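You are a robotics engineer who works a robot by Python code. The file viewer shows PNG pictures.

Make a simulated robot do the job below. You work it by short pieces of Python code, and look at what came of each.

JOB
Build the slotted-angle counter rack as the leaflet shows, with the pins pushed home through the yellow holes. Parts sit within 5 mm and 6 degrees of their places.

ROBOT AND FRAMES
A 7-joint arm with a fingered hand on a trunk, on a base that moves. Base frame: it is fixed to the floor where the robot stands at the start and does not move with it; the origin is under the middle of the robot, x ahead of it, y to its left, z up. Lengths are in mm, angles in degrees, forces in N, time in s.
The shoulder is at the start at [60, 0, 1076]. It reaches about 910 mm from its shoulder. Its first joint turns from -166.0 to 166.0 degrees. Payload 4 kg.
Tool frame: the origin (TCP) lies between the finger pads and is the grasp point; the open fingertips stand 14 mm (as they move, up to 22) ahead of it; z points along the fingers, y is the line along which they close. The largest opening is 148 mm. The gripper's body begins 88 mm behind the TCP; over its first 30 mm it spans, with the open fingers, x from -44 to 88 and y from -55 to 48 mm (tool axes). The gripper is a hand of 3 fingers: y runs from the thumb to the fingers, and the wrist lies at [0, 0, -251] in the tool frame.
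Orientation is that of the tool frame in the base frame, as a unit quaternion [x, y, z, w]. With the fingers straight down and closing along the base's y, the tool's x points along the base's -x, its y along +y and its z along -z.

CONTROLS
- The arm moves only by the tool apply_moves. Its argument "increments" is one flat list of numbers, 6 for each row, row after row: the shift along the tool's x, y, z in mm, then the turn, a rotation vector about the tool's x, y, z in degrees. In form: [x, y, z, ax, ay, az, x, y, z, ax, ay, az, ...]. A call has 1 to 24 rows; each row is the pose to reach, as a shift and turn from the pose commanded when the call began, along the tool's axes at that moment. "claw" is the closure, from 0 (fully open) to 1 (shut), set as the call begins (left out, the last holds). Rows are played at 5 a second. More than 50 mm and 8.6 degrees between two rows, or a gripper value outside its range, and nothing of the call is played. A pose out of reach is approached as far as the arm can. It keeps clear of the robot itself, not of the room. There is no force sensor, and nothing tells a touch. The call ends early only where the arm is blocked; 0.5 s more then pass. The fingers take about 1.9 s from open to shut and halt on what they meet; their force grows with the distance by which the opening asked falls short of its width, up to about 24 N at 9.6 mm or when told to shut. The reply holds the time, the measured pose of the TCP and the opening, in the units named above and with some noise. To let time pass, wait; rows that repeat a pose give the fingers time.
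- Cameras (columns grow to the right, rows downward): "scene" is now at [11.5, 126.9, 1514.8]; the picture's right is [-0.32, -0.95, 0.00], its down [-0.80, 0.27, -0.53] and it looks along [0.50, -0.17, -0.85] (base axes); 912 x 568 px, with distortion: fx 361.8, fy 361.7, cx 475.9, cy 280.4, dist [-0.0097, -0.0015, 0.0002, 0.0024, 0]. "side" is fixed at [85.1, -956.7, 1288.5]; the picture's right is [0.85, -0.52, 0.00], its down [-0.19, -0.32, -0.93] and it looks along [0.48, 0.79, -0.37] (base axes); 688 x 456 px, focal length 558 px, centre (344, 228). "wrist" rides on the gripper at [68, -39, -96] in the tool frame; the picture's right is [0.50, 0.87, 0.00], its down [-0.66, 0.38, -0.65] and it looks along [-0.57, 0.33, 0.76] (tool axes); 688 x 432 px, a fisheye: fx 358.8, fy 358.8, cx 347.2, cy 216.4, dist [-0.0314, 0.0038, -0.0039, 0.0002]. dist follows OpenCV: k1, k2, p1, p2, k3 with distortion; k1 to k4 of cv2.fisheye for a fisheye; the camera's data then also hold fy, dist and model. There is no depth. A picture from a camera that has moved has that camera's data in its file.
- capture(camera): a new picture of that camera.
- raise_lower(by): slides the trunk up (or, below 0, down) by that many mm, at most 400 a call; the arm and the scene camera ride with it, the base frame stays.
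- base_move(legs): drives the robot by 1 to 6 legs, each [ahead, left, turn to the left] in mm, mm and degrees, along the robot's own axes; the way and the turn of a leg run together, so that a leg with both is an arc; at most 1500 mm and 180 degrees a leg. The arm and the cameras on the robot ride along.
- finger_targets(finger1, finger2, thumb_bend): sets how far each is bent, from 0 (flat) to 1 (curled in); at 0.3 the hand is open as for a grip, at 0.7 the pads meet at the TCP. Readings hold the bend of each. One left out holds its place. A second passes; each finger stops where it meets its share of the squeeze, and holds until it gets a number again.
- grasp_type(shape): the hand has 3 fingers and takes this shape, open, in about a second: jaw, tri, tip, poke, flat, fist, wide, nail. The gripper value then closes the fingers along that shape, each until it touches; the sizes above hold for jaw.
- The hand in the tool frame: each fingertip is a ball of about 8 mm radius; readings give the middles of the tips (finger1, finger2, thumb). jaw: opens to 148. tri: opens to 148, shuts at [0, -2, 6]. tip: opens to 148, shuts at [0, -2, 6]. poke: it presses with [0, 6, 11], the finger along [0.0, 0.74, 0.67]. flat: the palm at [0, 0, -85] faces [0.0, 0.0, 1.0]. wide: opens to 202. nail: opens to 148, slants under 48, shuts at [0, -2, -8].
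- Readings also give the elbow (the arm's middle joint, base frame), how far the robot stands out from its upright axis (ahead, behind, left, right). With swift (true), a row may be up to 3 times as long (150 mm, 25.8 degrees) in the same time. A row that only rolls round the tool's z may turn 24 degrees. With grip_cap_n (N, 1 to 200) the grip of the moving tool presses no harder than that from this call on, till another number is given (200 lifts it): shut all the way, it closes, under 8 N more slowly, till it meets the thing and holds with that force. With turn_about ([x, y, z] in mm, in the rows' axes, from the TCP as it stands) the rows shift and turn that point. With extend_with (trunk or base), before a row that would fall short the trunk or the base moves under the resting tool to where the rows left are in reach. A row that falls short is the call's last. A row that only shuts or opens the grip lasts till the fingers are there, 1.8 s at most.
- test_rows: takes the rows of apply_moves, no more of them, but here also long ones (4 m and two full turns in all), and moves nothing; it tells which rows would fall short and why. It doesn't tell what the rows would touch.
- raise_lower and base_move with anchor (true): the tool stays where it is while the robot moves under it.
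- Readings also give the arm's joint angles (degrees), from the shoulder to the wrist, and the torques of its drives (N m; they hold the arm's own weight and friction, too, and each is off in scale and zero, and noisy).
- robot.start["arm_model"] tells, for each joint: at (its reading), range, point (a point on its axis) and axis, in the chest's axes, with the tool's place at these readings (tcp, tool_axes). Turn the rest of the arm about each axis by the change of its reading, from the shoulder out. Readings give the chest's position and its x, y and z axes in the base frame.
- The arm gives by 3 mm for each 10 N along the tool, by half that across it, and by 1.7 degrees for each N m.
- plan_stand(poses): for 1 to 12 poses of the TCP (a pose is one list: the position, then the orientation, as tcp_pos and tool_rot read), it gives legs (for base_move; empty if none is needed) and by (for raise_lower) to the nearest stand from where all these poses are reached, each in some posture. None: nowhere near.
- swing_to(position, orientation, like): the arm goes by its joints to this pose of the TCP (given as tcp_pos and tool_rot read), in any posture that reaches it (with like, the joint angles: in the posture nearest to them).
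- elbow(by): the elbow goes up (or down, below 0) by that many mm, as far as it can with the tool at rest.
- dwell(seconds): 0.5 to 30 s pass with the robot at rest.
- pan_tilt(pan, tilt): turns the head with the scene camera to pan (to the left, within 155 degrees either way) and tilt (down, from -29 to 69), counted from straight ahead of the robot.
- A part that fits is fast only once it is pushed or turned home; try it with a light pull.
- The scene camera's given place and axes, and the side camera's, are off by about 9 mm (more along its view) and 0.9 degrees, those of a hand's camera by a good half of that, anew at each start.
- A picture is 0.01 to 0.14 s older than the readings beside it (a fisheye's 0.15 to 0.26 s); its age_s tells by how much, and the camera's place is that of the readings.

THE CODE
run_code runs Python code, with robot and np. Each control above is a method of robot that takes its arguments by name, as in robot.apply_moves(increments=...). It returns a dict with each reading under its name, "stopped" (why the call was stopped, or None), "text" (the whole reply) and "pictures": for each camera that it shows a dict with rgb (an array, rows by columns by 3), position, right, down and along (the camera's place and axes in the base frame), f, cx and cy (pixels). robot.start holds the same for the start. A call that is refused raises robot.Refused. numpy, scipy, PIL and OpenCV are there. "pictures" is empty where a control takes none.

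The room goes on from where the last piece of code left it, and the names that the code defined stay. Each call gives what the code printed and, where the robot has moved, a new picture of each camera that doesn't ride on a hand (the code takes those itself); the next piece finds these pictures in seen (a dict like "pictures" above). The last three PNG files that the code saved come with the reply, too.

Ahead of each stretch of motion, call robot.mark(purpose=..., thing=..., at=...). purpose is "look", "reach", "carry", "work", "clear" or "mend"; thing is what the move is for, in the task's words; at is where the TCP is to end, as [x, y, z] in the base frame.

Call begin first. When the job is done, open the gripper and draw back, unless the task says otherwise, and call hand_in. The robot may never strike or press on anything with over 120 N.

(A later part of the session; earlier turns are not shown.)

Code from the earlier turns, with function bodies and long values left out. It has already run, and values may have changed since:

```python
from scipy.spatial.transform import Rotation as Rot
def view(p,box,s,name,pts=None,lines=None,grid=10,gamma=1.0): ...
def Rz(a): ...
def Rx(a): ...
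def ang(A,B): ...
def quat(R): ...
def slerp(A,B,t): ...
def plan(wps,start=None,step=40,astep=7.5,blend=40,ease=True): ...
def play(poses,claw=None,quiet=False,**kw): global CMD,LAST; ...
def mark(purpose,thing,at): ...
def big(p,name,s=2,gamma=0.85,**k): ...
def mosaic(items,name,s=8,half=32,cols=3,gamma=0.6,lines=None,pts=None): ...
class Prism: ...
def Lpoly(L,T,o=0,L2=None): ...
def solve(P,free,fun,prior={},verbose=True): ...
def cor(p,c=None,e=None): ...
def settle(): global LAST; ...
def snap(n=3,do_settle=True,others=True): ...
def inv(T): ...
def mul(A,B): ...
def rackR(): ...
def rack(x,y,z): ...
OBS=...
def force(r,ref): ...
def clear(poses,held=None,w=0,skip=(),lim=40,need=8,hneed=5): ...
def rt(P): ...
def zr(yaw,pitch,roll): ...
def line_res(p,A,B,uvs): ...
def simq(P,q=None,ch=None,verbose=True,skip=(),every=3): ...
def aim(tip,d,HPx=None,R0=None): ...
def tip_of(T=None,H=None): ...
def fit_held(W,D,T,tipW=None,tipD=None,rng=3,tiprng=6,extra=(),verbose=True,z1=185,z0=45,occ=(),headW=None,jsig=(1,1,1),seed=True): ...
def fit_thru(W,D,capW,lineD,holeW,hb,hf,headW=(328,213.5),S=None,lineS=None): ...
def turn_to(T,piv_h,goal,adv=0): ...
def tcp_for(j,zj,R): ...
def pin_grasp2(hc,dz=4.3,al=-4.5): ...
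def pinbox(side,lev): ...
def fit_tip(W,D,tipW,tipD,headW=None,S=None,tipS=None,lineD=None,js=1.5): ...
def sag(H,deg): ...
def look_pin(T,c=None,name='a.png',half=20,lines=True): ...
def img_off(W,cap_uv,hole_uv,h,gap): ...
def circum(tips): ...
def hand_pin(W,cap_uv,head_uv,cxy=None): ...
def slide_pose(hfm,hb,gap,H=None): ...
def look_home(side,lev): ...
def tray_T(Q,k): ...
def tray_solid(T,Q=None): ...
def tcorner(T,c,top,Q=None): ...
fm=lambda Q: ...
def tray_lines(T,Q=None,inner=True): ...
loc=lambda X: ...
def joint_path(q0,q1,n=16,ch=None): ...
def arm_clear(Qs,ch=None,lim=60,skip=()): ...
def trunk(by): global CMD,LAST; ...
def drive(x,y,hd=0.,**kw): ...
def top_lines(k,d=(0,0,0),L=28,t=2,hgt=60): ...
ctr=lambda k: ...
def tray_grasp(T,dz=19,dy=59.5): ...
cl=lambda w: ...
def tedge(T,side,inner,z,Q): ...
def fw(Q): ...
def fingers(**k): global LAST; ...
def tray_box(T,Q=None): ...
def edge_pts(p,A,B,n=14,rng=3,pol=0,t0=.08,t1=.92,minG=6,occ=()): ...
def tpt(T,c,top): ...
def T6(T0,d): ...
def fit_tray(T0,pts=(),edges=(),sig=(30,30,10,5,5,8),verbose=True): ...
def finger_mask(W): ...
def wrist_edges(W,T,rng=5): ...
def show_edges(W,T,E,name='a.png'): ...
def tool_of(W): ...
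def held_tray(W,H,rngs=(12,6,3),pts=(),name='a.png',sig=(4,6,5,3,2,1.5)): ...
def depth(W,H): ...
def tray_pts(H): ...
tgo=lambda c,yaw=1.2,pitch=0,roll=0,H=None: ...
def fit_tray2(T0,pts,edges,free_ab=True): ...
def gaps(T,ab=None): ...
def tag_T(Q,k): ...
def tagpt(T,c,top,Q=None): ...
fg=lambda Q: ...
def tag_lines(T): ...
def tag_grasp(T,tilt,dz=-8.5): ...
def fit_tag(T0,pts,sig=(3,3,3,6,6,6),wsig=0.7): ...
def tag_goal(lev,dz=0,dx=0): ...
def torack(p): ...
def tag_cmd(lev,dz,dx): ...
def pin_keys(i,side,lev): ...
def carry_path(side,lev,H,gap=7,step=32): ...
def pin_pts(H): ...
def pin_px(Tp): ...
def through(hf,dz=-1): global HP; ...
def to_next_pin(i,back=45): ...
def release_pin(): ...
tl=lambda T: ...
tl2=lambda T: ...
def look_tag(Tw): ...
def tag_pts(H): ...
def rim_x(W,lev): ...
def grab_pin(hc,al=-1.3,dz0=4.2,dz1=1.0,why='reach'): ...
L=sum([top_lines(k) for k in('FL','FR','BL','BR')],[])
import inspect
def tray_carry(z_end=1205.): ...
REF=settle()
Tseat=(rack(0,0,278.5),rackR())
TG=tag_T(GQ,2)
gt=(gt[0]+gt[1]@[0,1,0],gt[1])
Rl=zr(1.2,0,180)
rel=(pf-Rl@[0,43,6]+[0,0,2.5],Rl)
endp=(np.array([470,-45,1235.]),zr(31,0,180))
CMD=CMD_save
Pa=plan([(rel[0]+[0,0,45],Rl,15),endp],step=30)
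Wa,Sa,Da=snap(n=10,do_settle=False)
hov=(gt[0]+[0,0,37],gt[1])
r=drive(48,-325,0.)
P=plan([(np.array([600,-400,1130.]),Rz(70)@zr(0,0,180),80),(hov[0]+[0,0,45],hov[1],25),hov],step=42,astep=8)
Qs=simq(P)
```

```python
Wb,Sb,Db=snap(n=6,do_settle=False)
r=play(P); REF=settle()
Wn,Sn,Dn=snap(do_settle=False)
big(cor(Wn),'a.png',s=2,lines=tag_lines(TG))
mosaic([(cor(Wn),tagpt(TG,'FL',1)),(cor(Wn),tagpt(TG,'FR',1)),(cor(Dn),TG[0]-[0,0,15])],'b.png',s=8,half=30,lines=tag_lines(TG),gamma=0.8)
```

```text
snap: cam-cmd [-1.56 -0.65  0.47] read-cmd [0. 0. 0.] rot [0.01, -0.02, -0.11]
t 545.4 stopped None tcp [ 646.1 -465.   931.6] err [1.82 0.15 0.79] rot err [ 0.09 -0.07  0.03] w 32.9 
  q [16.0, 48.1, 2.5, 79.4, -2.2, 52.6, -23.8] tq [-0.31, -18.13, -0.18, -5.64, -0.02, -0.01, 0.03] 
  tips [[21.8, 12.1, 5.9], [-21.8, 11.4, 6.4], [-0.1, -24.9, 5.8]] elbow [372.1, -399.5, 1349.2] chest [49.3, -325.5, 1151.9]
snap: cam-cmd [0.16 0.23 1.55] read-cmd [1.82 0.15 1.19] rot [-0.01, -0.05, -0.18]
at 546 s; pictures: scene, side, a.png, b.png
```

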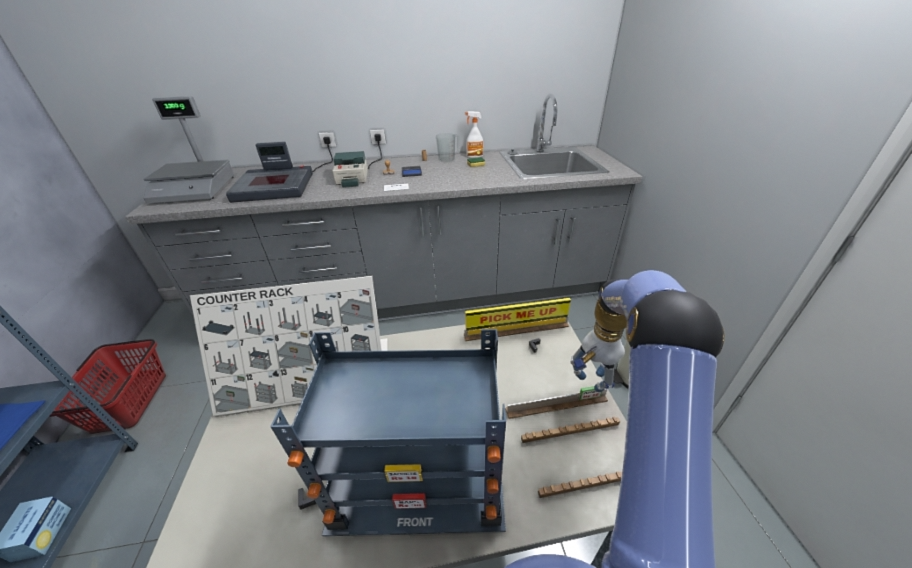

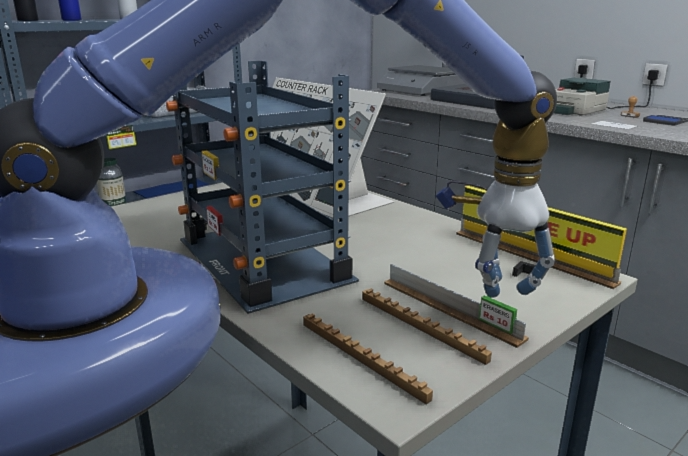

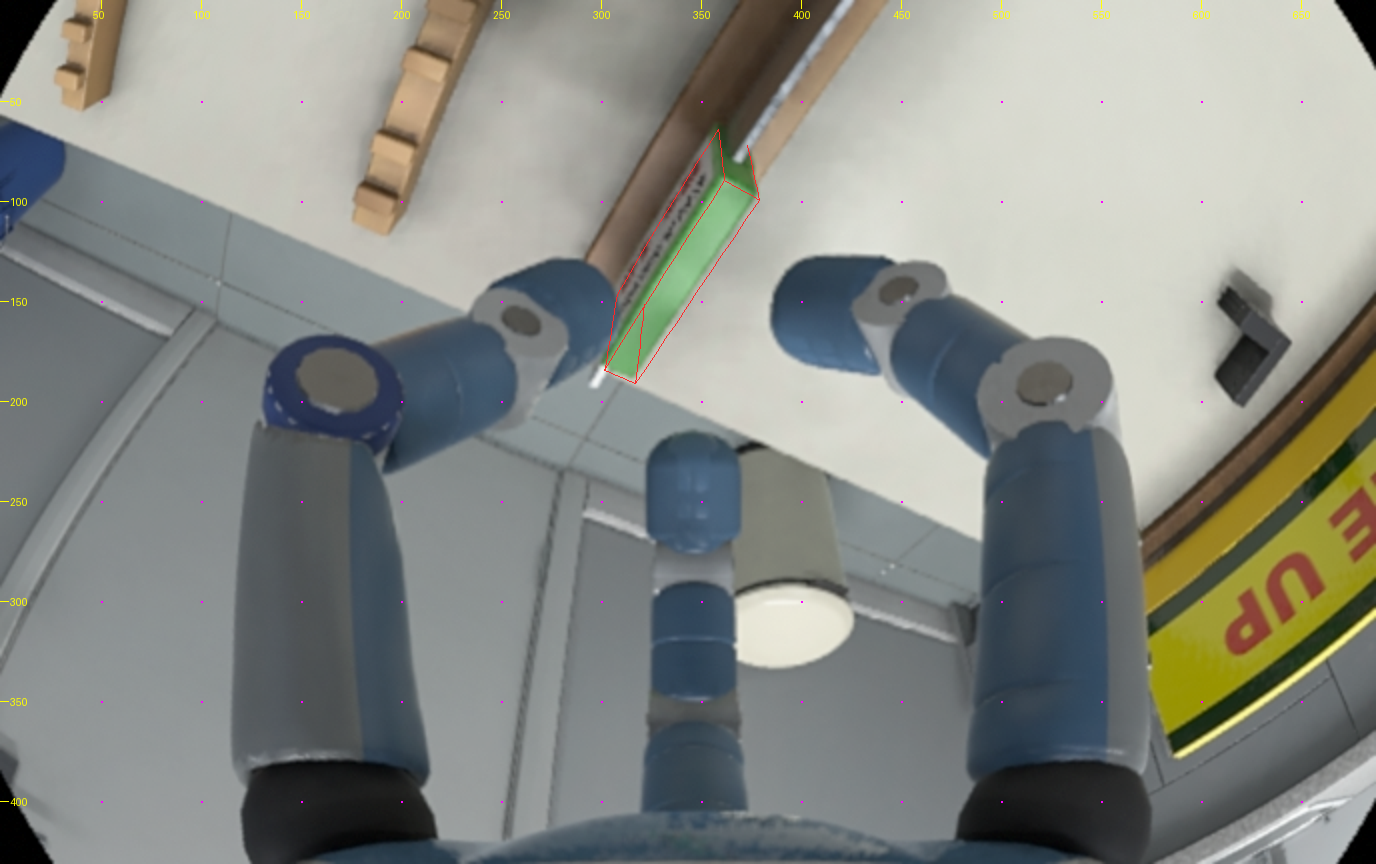

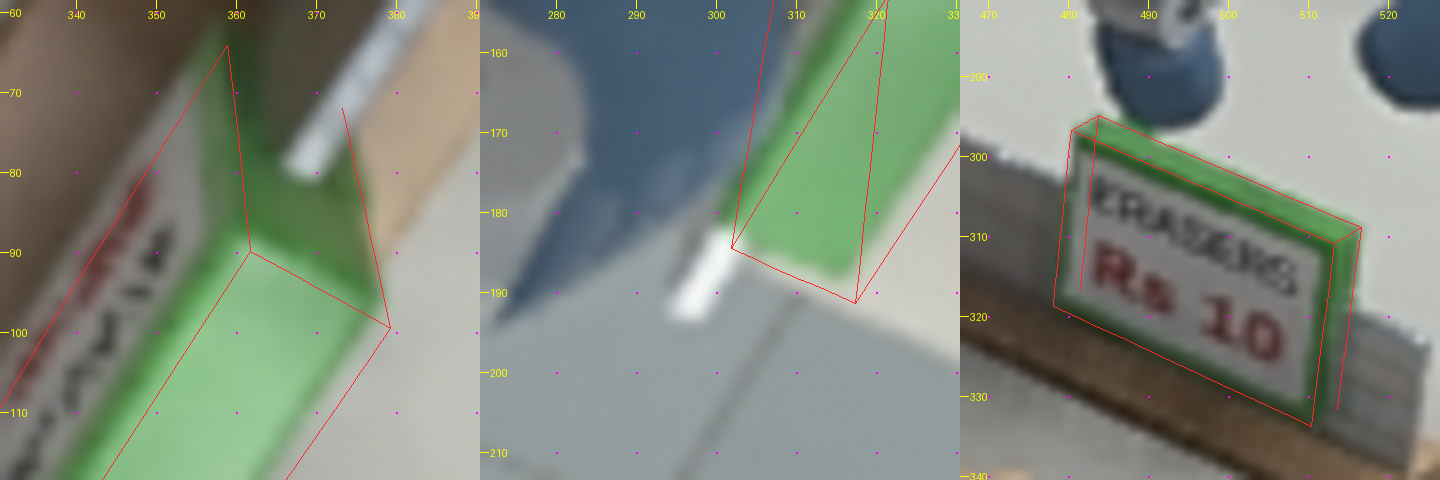

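```python
Wg,Sg,Dg=snap(n=8,do_settle=False)
gt=(gt[0]+[-0.7,0,0],gt[1])
mark('reach','green tag',gt[0])
r=play(plan([gt],step=16)); F=force(r,REF); print(F); assert F[2]<5
r=play([gt],claw=1,grip_cap_n=16); print(force(r,REF))
assert 4<r['gripper_width']<14
HG=mul(inv(gt),TG)
mark('carry','green tag',gt[0]+[0,0,34])
r=play(plan([(gt[0]+[0,0,34],gt[1])],step=12)); print(force(r,REF))
Wn,Sn,Dn=snap()
Tw=mul(tool_of(Wn),HG); look_tag(Tw)
```

```text
snap: cam-cmd [0.16 0.23 1.55] read-cmd [1.82 0.15 1.19] rot [-0.01, -0.05, -0.18]
t 547.2 stopped None tcp [ 642.9 -464.   895.7] err [-0.68  1.15  1.89] rot err [ 0.02 -0.16 -0.13] w 32.9 
  q [16.0, 51.3, 2.3, 80.5, -2.3, 48.2, -23.7] tq [-0.5, -17.24, -0.1, -5.78, -0.02, -0.01, -0.02] 
  tips [[21.8, 12.1, 5.9], [-21.8, 11.4, 6.4], [-0.1, -24.9, 5.8]] elbow [384.7, -401.6, 1330.5] chest [49.2, -325.5, 1151.9]
[-0.32 -0.04  1.31]
t 548.5 stopped None tcp [ 643.2 -463.9  895.4] err [-0.38  1.25  1.59] rot err [ 0.09 -0.07 -0.13] w 10.2 
  q [16.0, 51.4, 2.3, 80.4, -2.3, 48.2, -23.7] tq [-0.16, -17.35, -0.45, -5.75, -0.1, 0.12, -0.01] 
  tips [[9.7, 7.5, 6.5], [-12.3, 7.4, 5.6], [-0.3, -15.7, 7.0]] elbow [384.7, -401.6, 1330.5] chest [49.2, -325.5, 1151.9]
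[0.29 0.36 0.84]
t 549.8 stopped None tcp [ 643.8 -465.7  928. ] err [ 0.22 -0.55  0.19] rot err [ 0.02 -0.16 -0.13] w 8.8 
  q [16.1, 48.0, 2.5, 80.2, -2.2, 51.7, -23.8] tq [-0.43, -17.34, -0.15, -6.15, -0.04, 0.1, -0.04] 
  tips [[4.3, 5.9, 5.3], [-7.4, 4.7, 4.5], [0.3, -13.5, 6.0]] elbow [372.6, -399.2, 1352.7] chest [49.2, -325.5, 1151.9]
[ 0.04 -0.01  0.65]
snap: cam-cmd [-1.1   0.32  0.51] read-cmd [ 0.12 -0.55 -0.01] rot [0.06, -0.09, -0.11]
{'FL1': [369.5, 134.6], 'BL1': [391.5, 146.3], 'FR1': [295.6, 241.8], 'BR1': [314.3, 249.2], 'FL0': [364.4, 92.2], 'FR0': [303.8, 186.5]}
{'FL1': [482.4, 276.0], 'BL1': [485.9, 274.3], 'FR1': [516.0, 289.4], 'BR1': [519.3, 287.5], 'FL0': [480.1, 298.6], 'FR0': [513.0, 312.9]}
at 550 s; pictures: scene, side, a.png, b.png
```

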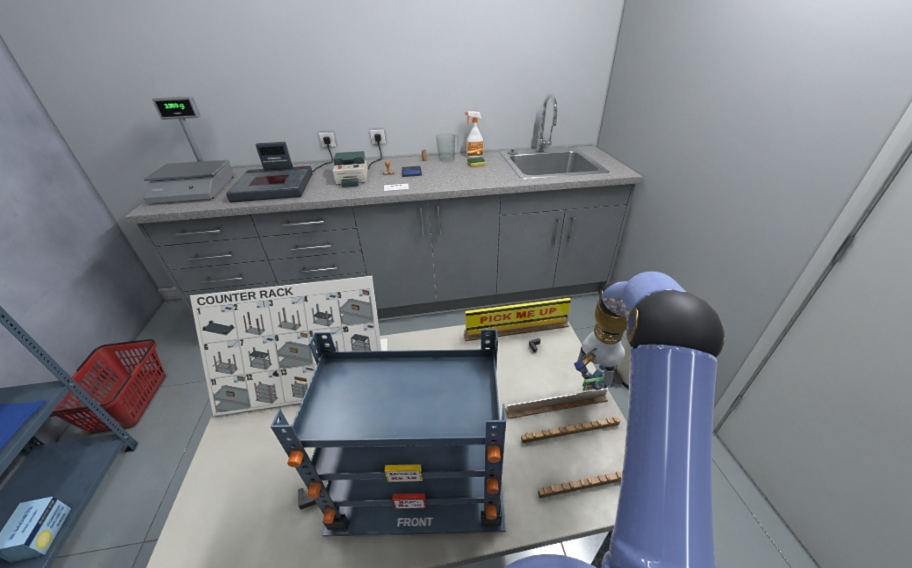

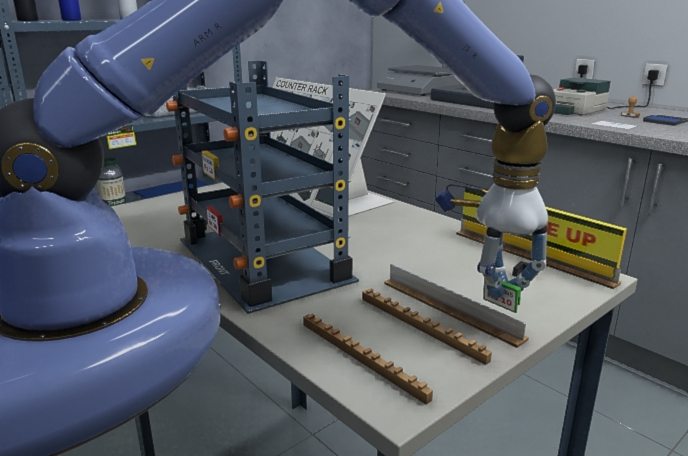

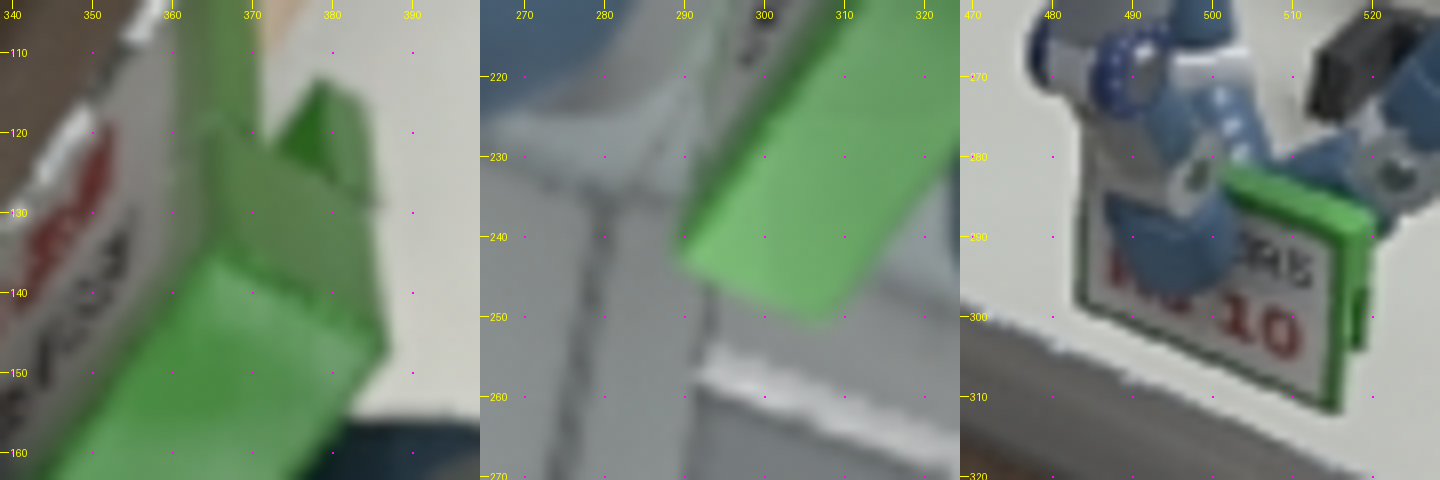

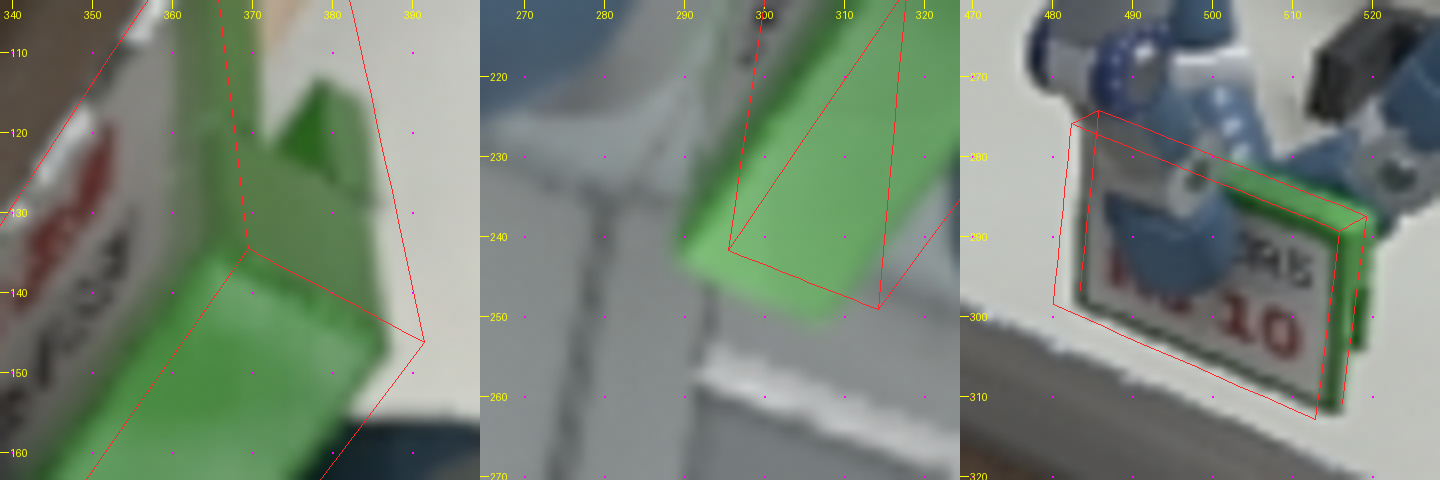

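```python
pts=[(Wn,'FL',1,(365.3,135.3)),(Wn,'BL',1,(387.0,146.9)),(Wn,'FR',1,(289.1,243.1)),(Wn,'BR',1,(307.6,250.8)),(Dn,'FR',1,(516.5,289.4)),(Dn,'BR',1,(519.9,287.4)),(Dn,'FL',0,(482.9,298.3)),(Dn,'FR',0,(515.0,312.1))]
Tf,Tfw=fit_tag(Tw,pts,wsig=1.0); HG=mul(inv(tool_of(Wn)),Tfw); print(HG[0])
end=tag_cmd(2,27,-0.5); print(end[0],np.round(Rot.from_matrix(end[1]@Rx(180)).as_euler('ZYX',degrees=True),1))
P=plan([(np.array([625,-420,1060.]),slerp(CMD[1],end[1],.3),90),(np.array([520,-290,1275.]),slerp(CMD[1],end[1],.7),70),(end[0]+[8,-25,62],end[1],35),(end[0]+[0,0,25],end[1],10),end],step=42,astep=7)
clear(P,held=tag_pts(HG),w=9,hneed=3,skip=('tags',)); Qs=simq(P); arm_clear(Qs); rt(P)
```

```text
n 25 rms 0.48
   d [-0.82, -1.5, 0.85, -1.28, -4.61, -1.3] +- [0.82, 0.54, 0.59, 0.6, 1.48, 0.4]
  res [-0.1, -0.5, 0.0, 1.1, 0.2, -0.7, 0.1, 0.6, -0.3, -0.1, -0.0, -0.6, -0.6, 0.5, 0.2, 0.6] wrist shift [-0.9   0.3  -0.39]
  top [ 639.57 -467.57  931.78] yaw,pitch,roll [9.35, -4.69, -1.2]
[-1.18 -4.97 -3.46]
[ 365.58  -56.46 1187.42] [92.5 -1.3  4.6]
19 rows; clearances {('postFR', 'held'): (39, 13.5), ('tray2', 'held'): (4, 18.0), ('tray2', 'hand'): (21, 18.0, 10)}
0 [ 15  46   2  81  -2  54 -23] err 0.0 elbow [ 367. -396. 1360.]
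3 [ 11  33   3  82  -1  67 -17] err 0.0 elbow [ 319. -367. 1414.]
6 [  7  21   4  83  -1  79 -10] err 0.0 elbow [ 262. -342. 1454.]
9 [ 1 12  6 79  0 92  0] err 0.0 elbow [ 214. -323. 1474.]
12 [-9  4 12 88  1 92 17] err 0.0 elbow [ 165. -310. 1486.]
15 [-18   2  21  93   3  88  36] err 0.0 elbow [ 147. -300. 1487.]
18 [-22   4  24 101   2  78  42] err 0.0 elbow [ 159. -290. 1485.]
forearm clearance {} max q4 101
arm clearance {}
every row is in reach
at 550 s; pictures: scene, side
```

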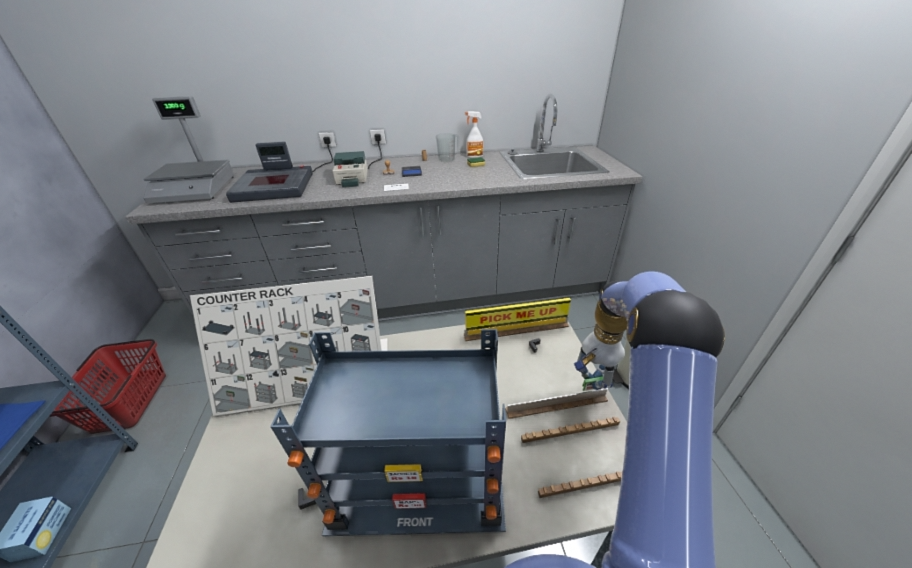

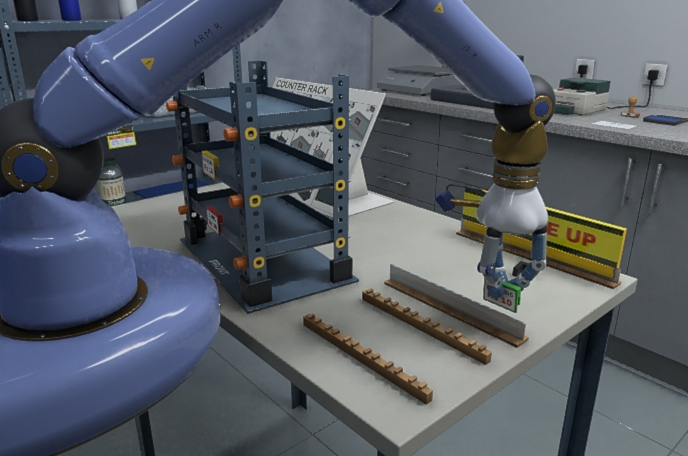

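```python
mark('carry','green tag',tag_cmd(2,0,0)[0])
r=play(P); REF=settle()
Wn,Sn,Dn=snap(n=5,do_settle=False)
Tw=mul(tool_of(Wn),HG); look_tag(Tw)
xs,pr=rim_x(Wn,2)
for v in pr: 
    gq=np.gradient(v); print('peak %.1f'%xs[v.argmax()],'rise %.1f fall %.1f'%(xs[gq.argmax()],xs[gq.argmin()]),np.round(v[::10]).astype(int).tolist())
big(cor(Wn),'c.png',s=2,lines=tag_lines(Tw)+tl(Tseat)+L)
```

```text
t 554.5 stopped None tcp [ 364.4  -57.8 1187.8] err [-1.18 -1.34  0.38] rot err [-0.01 -0.    0.17] w 8.9 
  q [-21.6, 4.2, 23.6, 101.1, 2.5, 77.6, 41.7] tq [0.1, -7.98, -0.53, -6.53, 0.14, -0.01, -0.06] 
  tips [[4.3, 5.9, 5.3], [-7.4, 4.7, 4.5], [0.3, -13.5, 6.0]] elbow [156.4, -292.6, 1483.5] chest [49.2, -325.4, 1151.9]
snap: cam-cmd [-0.39 -1.08  1.25] read-cmd [-1.08 -1.64  0.58] rot [0.06, -0.06, 0.21]
{'FL1': [365.2, 134.8], 'BL1': [387.0, 147.9], 'FR1': [289.2, 242.5], 'BR1': [307.7, 251.3], 'FL0': [366.2, 97.6], 'FR0': [303.3, 190.7]}
{'FL1': [192.7, 74.2], 'BL1': [197.7, 73.9], 'FR1': [204.2, 77.6], 'BR1': [209.4, 77.3], 'FL0': [194.9, 97.5], 'FR0': [206.4, 101.9]}
peak -83.5 rise -84.3 fall -82.6 [28, 52, 56, 55, 59, 89, 94, 87, 89, 88]
peak -83.2 rise -88.3 fall -82.1 [24, 48, 58, 57, 57, 84, 93, 87, 85, 86]
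peak -83.4 rise -84.3 fall -82.5 [32, 45, 59, 58, 58, 91, 101, 85, 85, 87]
peak -83.1 rise -84.2 fall -82.2 [31, 50, 61, 60, 60, 96, 107, 91, 85, 87]
peak -83.2 rise -84.3 fall -82.1 [31, 47, 62, 61, 60, 96, 112, 96, 88, 91]
peak -80.0 rise -80.0 fall -89.0 [0, 0, 0, 0, 0, 0, 0, 0, 0, 99]
peak -84.0 rise -85.2 fall -83.5 [63, 79, 78, 79, 112, 132, 118, 114, 117, 121]
peak -84.2 rise -85.3 fall -83.4 [52, 73, 72, 75, 114, 127, 112, 106, 107, 110]
peak -84.4 rise -85.6 fall -83.6 [79, 75, 71, 79, 114, 124, 105, 100, 104, 107]
peak -84.5 rise -85.3 fall -83.6 [60, 70, 70, 82, 113, 115, 97, 93, 95, 99]
peak -84.7 rise -85.6 fall -83.5 [42, 51, 54, 80, 117, 113, 83, 73, 77, 82]
peak -84.7 rise -86.0 fall -83.3 [24, 30, 38, 70, 110, 100, 62, 56, 59, 61]
at 555 s; pictures: scene, side, a.png, b.png, c.png
```

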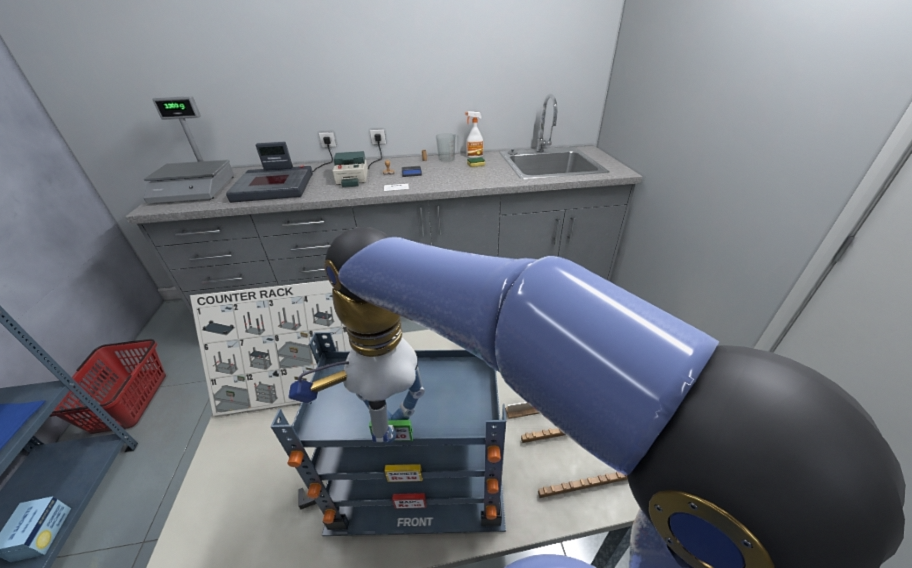

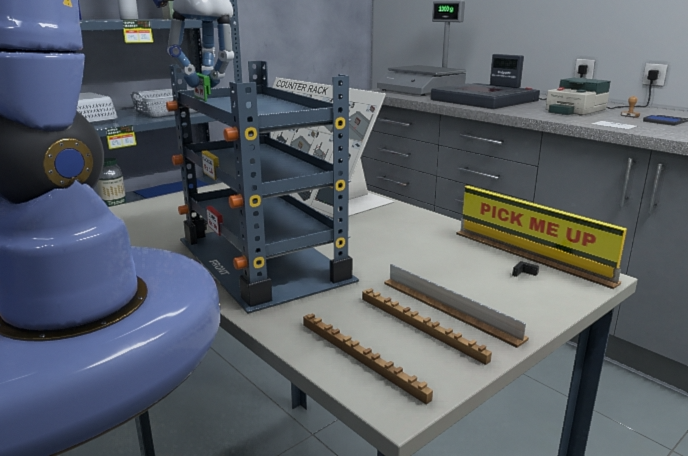

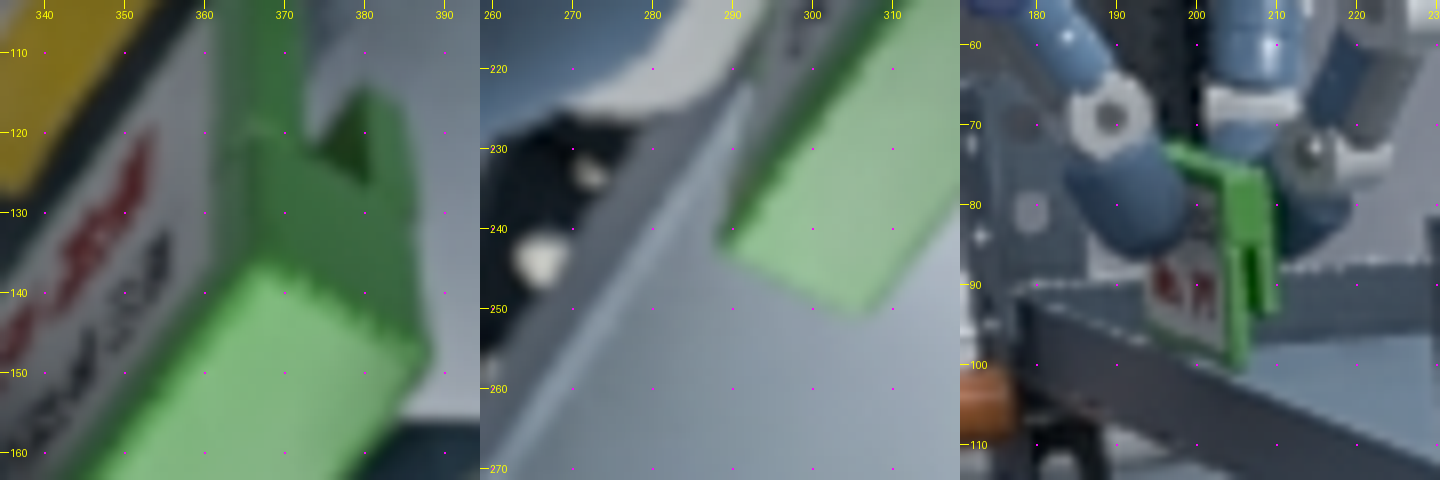

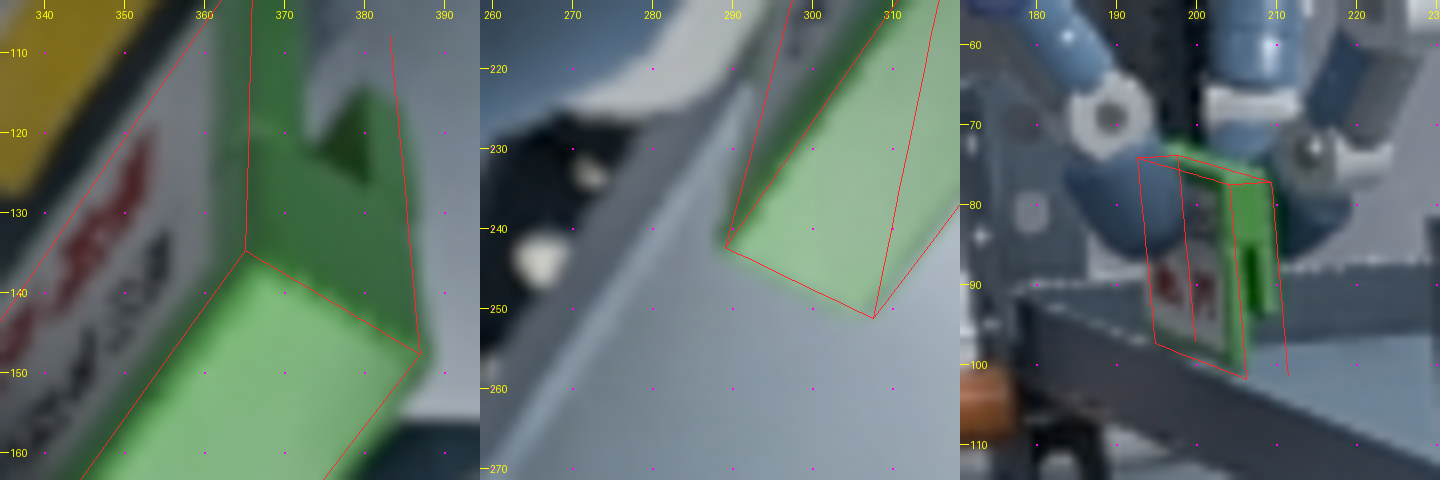

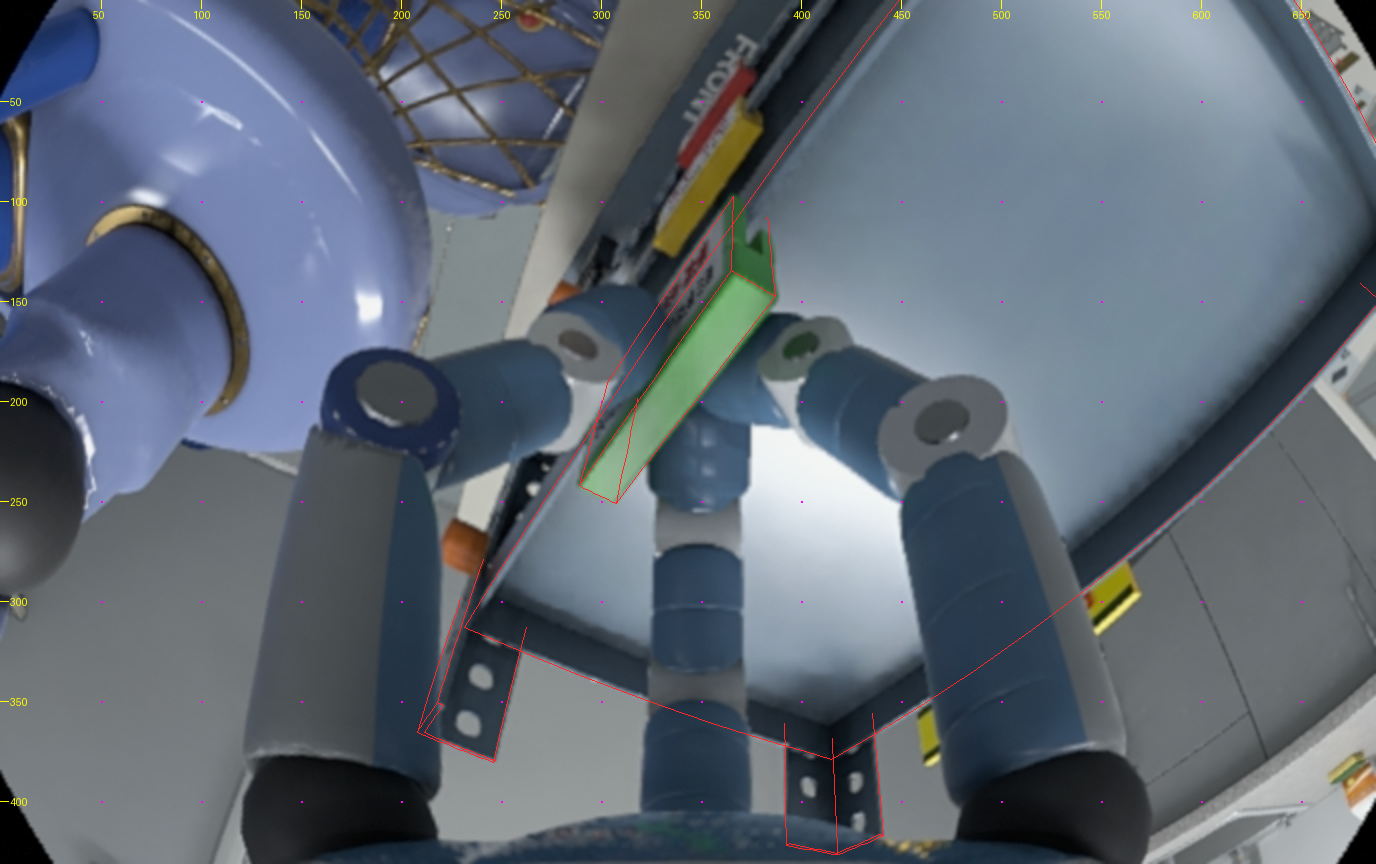

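```python
pts=[(Wn,'FL',1,(365.8,135.5)),(Wn,'BL',1,(388.3,147.5)),(Wn,'FR',1,(288.5,242.3)),(Wn,'BR',1,(306.7,251.0)),(Dn,'FR',1,(203.5,76.0)),(Dn,'BR',1,(208.4,75.7)),(Dn,'FL',0,(193.9,95.6)),(Dn,'FR',0,(205.0,100.7))]
Tf,Tfw=fit_tag(Tw,pts,wsig=1.0); print(torack(Tf[0]),torack(Tfw[0]))
HG=mul(inv(CMD),Tfw)
def tag_goal(lev,dz=0,dx=0): return (rack(-83.9+dx,0,78.5+100*lev+21.6+14+dz),Rz(-0.35)@rackR())
for a in [(24,-1.6),(19,-.6),(15,.5)]: print(tag_cmd(2,*a)[0]-CMD[0], ang(tag_cmd(2,*a)[1],CMD[1]))
```

```text
n 25 rms 0.37
   d [-0.57, 1.07, 2.39, 0.95, 0.99, -0.34] +- [0.55, 0.96, 0.43, 0.7, 1.19, 0.37]
  res [0.2, -0.9, -0.1, 0.5, -0.4, 0.2, 0.2, 0.3, -0.3, 0.5, 0.5, 0.6, -0.2, -0.1, 0.1, -0.3] wrist shift [ 0.03  0.01 -0.56]
  top [ 360.    -57.56 1194.09] yaw,pitch,roll [1.01, 0.96, 0.99]
[-86.26   0.38 343.94] [-86.23   0.38 343.38]
[ 0.85 -0.49 -5.2 ] 1.38820988533314
[  1.85  -0.47 -10.2 ] 1.38820988533314
[  2.94  -0.44 -14.2 ] 1.38820988533314
at 555 s; pictures: none, as the robot has not moved
```

```python
mark('work','green tag',tag_cmd(2,-1,0.5)[0])
r=play([tag_cmd(2,24,-1.6),tag_cmd(2,19,-0.6),tag_cmd(2,15,0.5)]); F=force(r,REF); print(F); assert F[2]<4
for dz in (9.5,3,-1,-3,-4.5):
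    G=tag_cmd(2,dz,0.5); r=play([G],quiet=True); F=force(r,REF); print(dz,np.array(r['tcp_pos'])-G[0],F,r['gripper_width'])
    if F[2]>5.5: break
Wn,Sn,Dn=snap(do_settle=False)
Tg=tag_goal(2); mosaic([(cor(Wn),tagpt(Tg,'FL',1)),(cor(Dn),Tg[0]-[0,0,15]),(cor(Sn),Tg[0]-[0,0,15])],'b.png',s=8,half=30,lines=tag_lines(Tg),gamma=0.8)
```

```text
t 555.9 stopped None tcp [ 367.4  -56.7 1173.6] err [-1.12  0.2   0.38] rot err [ 0.08  0.06 -0.05] w 8.9 
  q [-22.1, 5.0, 23.8, 102.7, 0.9, 75.2, 43.3] tq [-0.1, -8.5, -0.35, -6.42, 0.02, 0.01, -0.05] 
  tips [[4.3, 5.9, 5.3], [-7.4, 4.7, 4.5], [0.3, -13.5, 6.0]] elbow [160.6, -288.1, 1484.0] chest [49.1, -325.3, 1151.9]
[-0.26  0.09 -0.63]
9.5 [-0.62  0.   -0.62] [-0.17 -0.13 -0.34] 8.9
3 [-1.02  1.8   0.28] [-0.38  0.12 -0.4 ] 8.9
-1 [-0.82  0.6   0.98] [-0.41  0.58  3.66] 8.9
-3 [-0.62  1.1   2.48] [-0.47 -0.38  9.74] 9.3
snap: cam-cmd [-1.2   1.03  4.51] read-cmd [-0.62  1.1   2.48] rot [0.18, -0.03, -0.18]
at 558 s; pictures: scene, side, b.png
```

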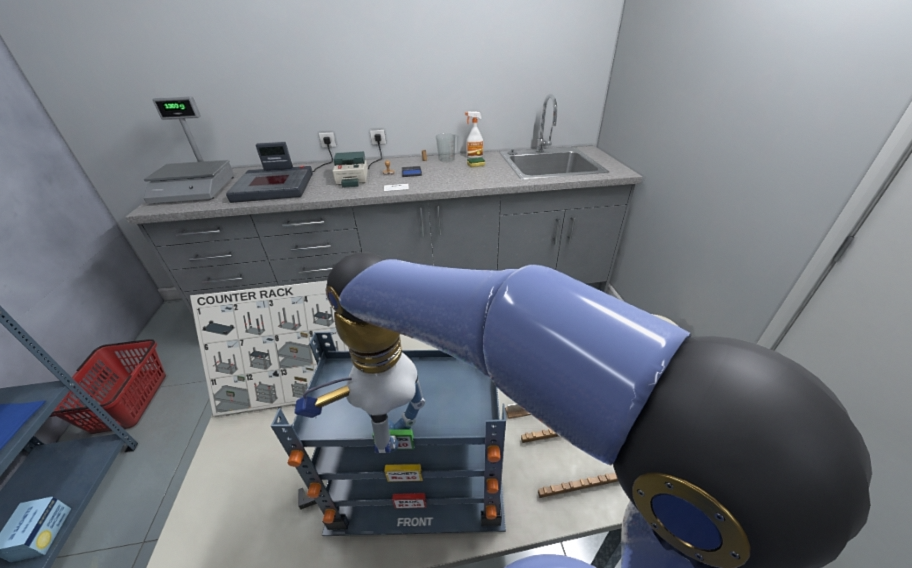

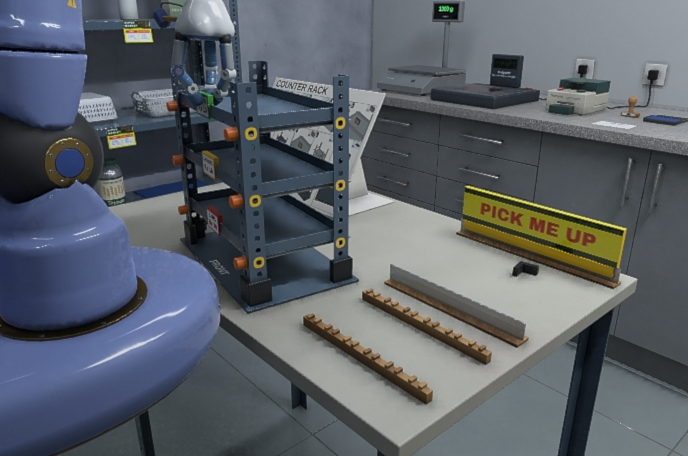

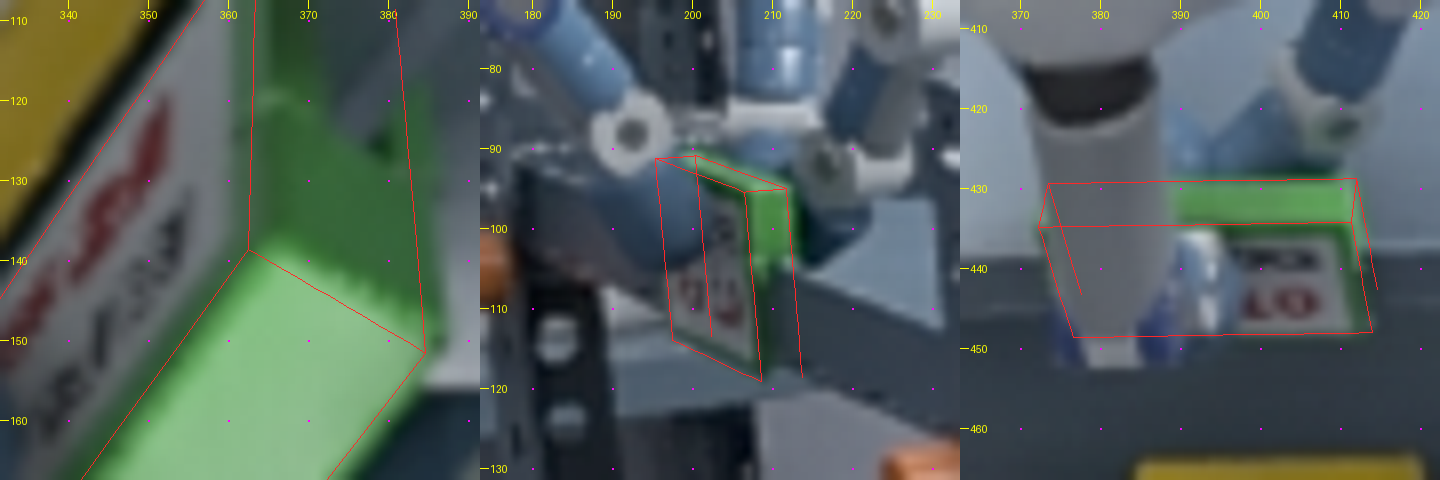

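```python
OBS['tag2']=(OBS['tag1'][0]+[0,0,100],OBS['tag1'][1],OBS['tag1'][2])
cR=np.array([815,-345,860.]); cL=np.array([388,165,860.])
mosaic([(cor(Wg),cR)],'a.png',s=12,half=45,cols=1,gamma=0.5)
mosaic([(cor(Dg),cR),(cor(Da),cR),(cor(Sg),cR),(cor(Wa),cR),(cor(Wb),cR),(cor(Sa),cL)],'b.png',s=12,half=20,cols=3,gamma=0.5)
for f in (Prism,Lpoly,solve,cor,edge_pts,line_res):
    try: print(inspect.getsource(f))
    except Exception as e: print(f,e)
```

```text
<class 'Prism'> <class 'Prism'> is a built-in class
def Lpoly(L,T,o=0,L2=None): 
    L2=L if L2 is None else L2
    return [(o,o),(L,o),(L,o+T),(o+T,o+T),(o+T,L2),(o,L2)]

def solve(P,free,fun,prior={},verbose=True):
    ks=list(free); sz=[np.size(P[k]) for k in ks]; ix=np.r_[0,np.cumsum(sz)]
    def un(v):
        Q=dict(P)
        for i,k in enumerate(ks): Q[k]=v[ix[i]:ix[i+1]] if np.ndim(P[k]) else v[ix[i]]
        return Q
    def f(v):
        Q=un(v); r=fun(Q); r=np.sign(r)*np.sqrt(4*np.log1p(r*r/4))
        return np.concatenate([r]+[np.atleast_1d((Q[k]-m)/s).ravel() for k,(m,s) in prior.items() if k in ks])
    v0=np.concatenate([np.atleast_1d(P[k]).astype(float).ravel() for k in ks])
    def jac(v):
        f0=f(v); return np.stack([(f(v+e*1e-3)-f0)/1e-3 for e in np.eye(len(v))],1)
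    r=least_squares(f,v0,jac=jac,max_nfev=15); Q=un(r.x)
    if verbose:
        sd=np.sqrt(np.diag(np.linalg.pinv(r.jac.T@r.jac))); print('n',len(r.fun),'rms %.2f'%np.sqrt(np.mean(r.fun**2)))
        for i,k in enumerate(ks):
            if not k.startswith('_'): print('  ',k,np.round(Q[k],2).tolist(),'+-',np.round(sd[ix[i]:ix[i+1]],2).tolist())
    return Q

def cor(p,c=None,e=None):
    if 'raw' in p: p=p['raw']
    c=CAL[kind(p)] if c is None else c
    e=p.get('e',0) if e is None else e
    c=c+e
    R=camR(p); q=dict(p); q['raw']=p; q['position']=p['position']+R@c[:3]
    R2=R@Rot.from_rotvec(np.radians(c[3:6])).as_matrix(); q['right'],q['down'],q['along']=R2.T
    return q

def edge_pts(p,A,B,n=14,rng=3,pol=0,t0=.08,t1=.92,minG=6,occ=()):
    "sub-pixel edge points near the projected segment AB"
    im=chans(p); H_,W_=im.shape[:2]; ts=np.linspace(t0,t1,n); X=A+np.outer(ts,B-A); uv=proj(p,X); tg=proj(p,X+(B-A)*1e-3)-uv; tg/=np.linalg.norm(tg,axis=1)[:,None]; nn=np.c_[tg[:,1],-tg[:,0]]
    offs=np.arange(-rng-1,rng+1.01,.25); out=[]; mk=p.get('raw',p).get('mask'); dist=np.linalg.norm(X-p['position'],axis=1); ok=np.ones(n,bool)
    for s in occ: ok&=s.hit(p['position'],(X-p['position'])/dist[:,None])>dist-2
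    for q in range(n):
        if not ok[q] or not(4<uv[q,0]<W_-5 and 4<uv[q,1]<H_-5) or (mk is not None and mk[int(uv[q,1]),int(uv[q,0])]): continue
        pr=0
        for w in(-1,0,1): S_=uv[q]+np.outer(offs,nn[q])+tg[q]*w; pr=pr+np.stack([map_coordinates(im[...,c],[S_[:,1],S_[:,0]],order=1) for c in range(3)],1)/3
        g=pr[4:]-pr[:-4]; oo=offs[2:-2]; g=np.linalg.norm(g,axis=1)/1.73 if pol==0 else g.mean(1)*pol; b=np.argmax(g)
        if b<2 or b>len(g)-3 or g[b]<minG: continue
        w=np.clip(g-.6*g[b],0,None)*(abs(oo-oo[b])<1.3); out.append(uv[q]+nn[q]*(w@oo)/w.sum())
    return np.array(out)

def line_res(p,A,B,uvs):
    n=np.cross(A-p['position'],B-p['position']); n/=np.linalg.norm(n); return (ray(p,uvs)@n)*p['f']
at 558 s; pictures: a.png, b.png
```

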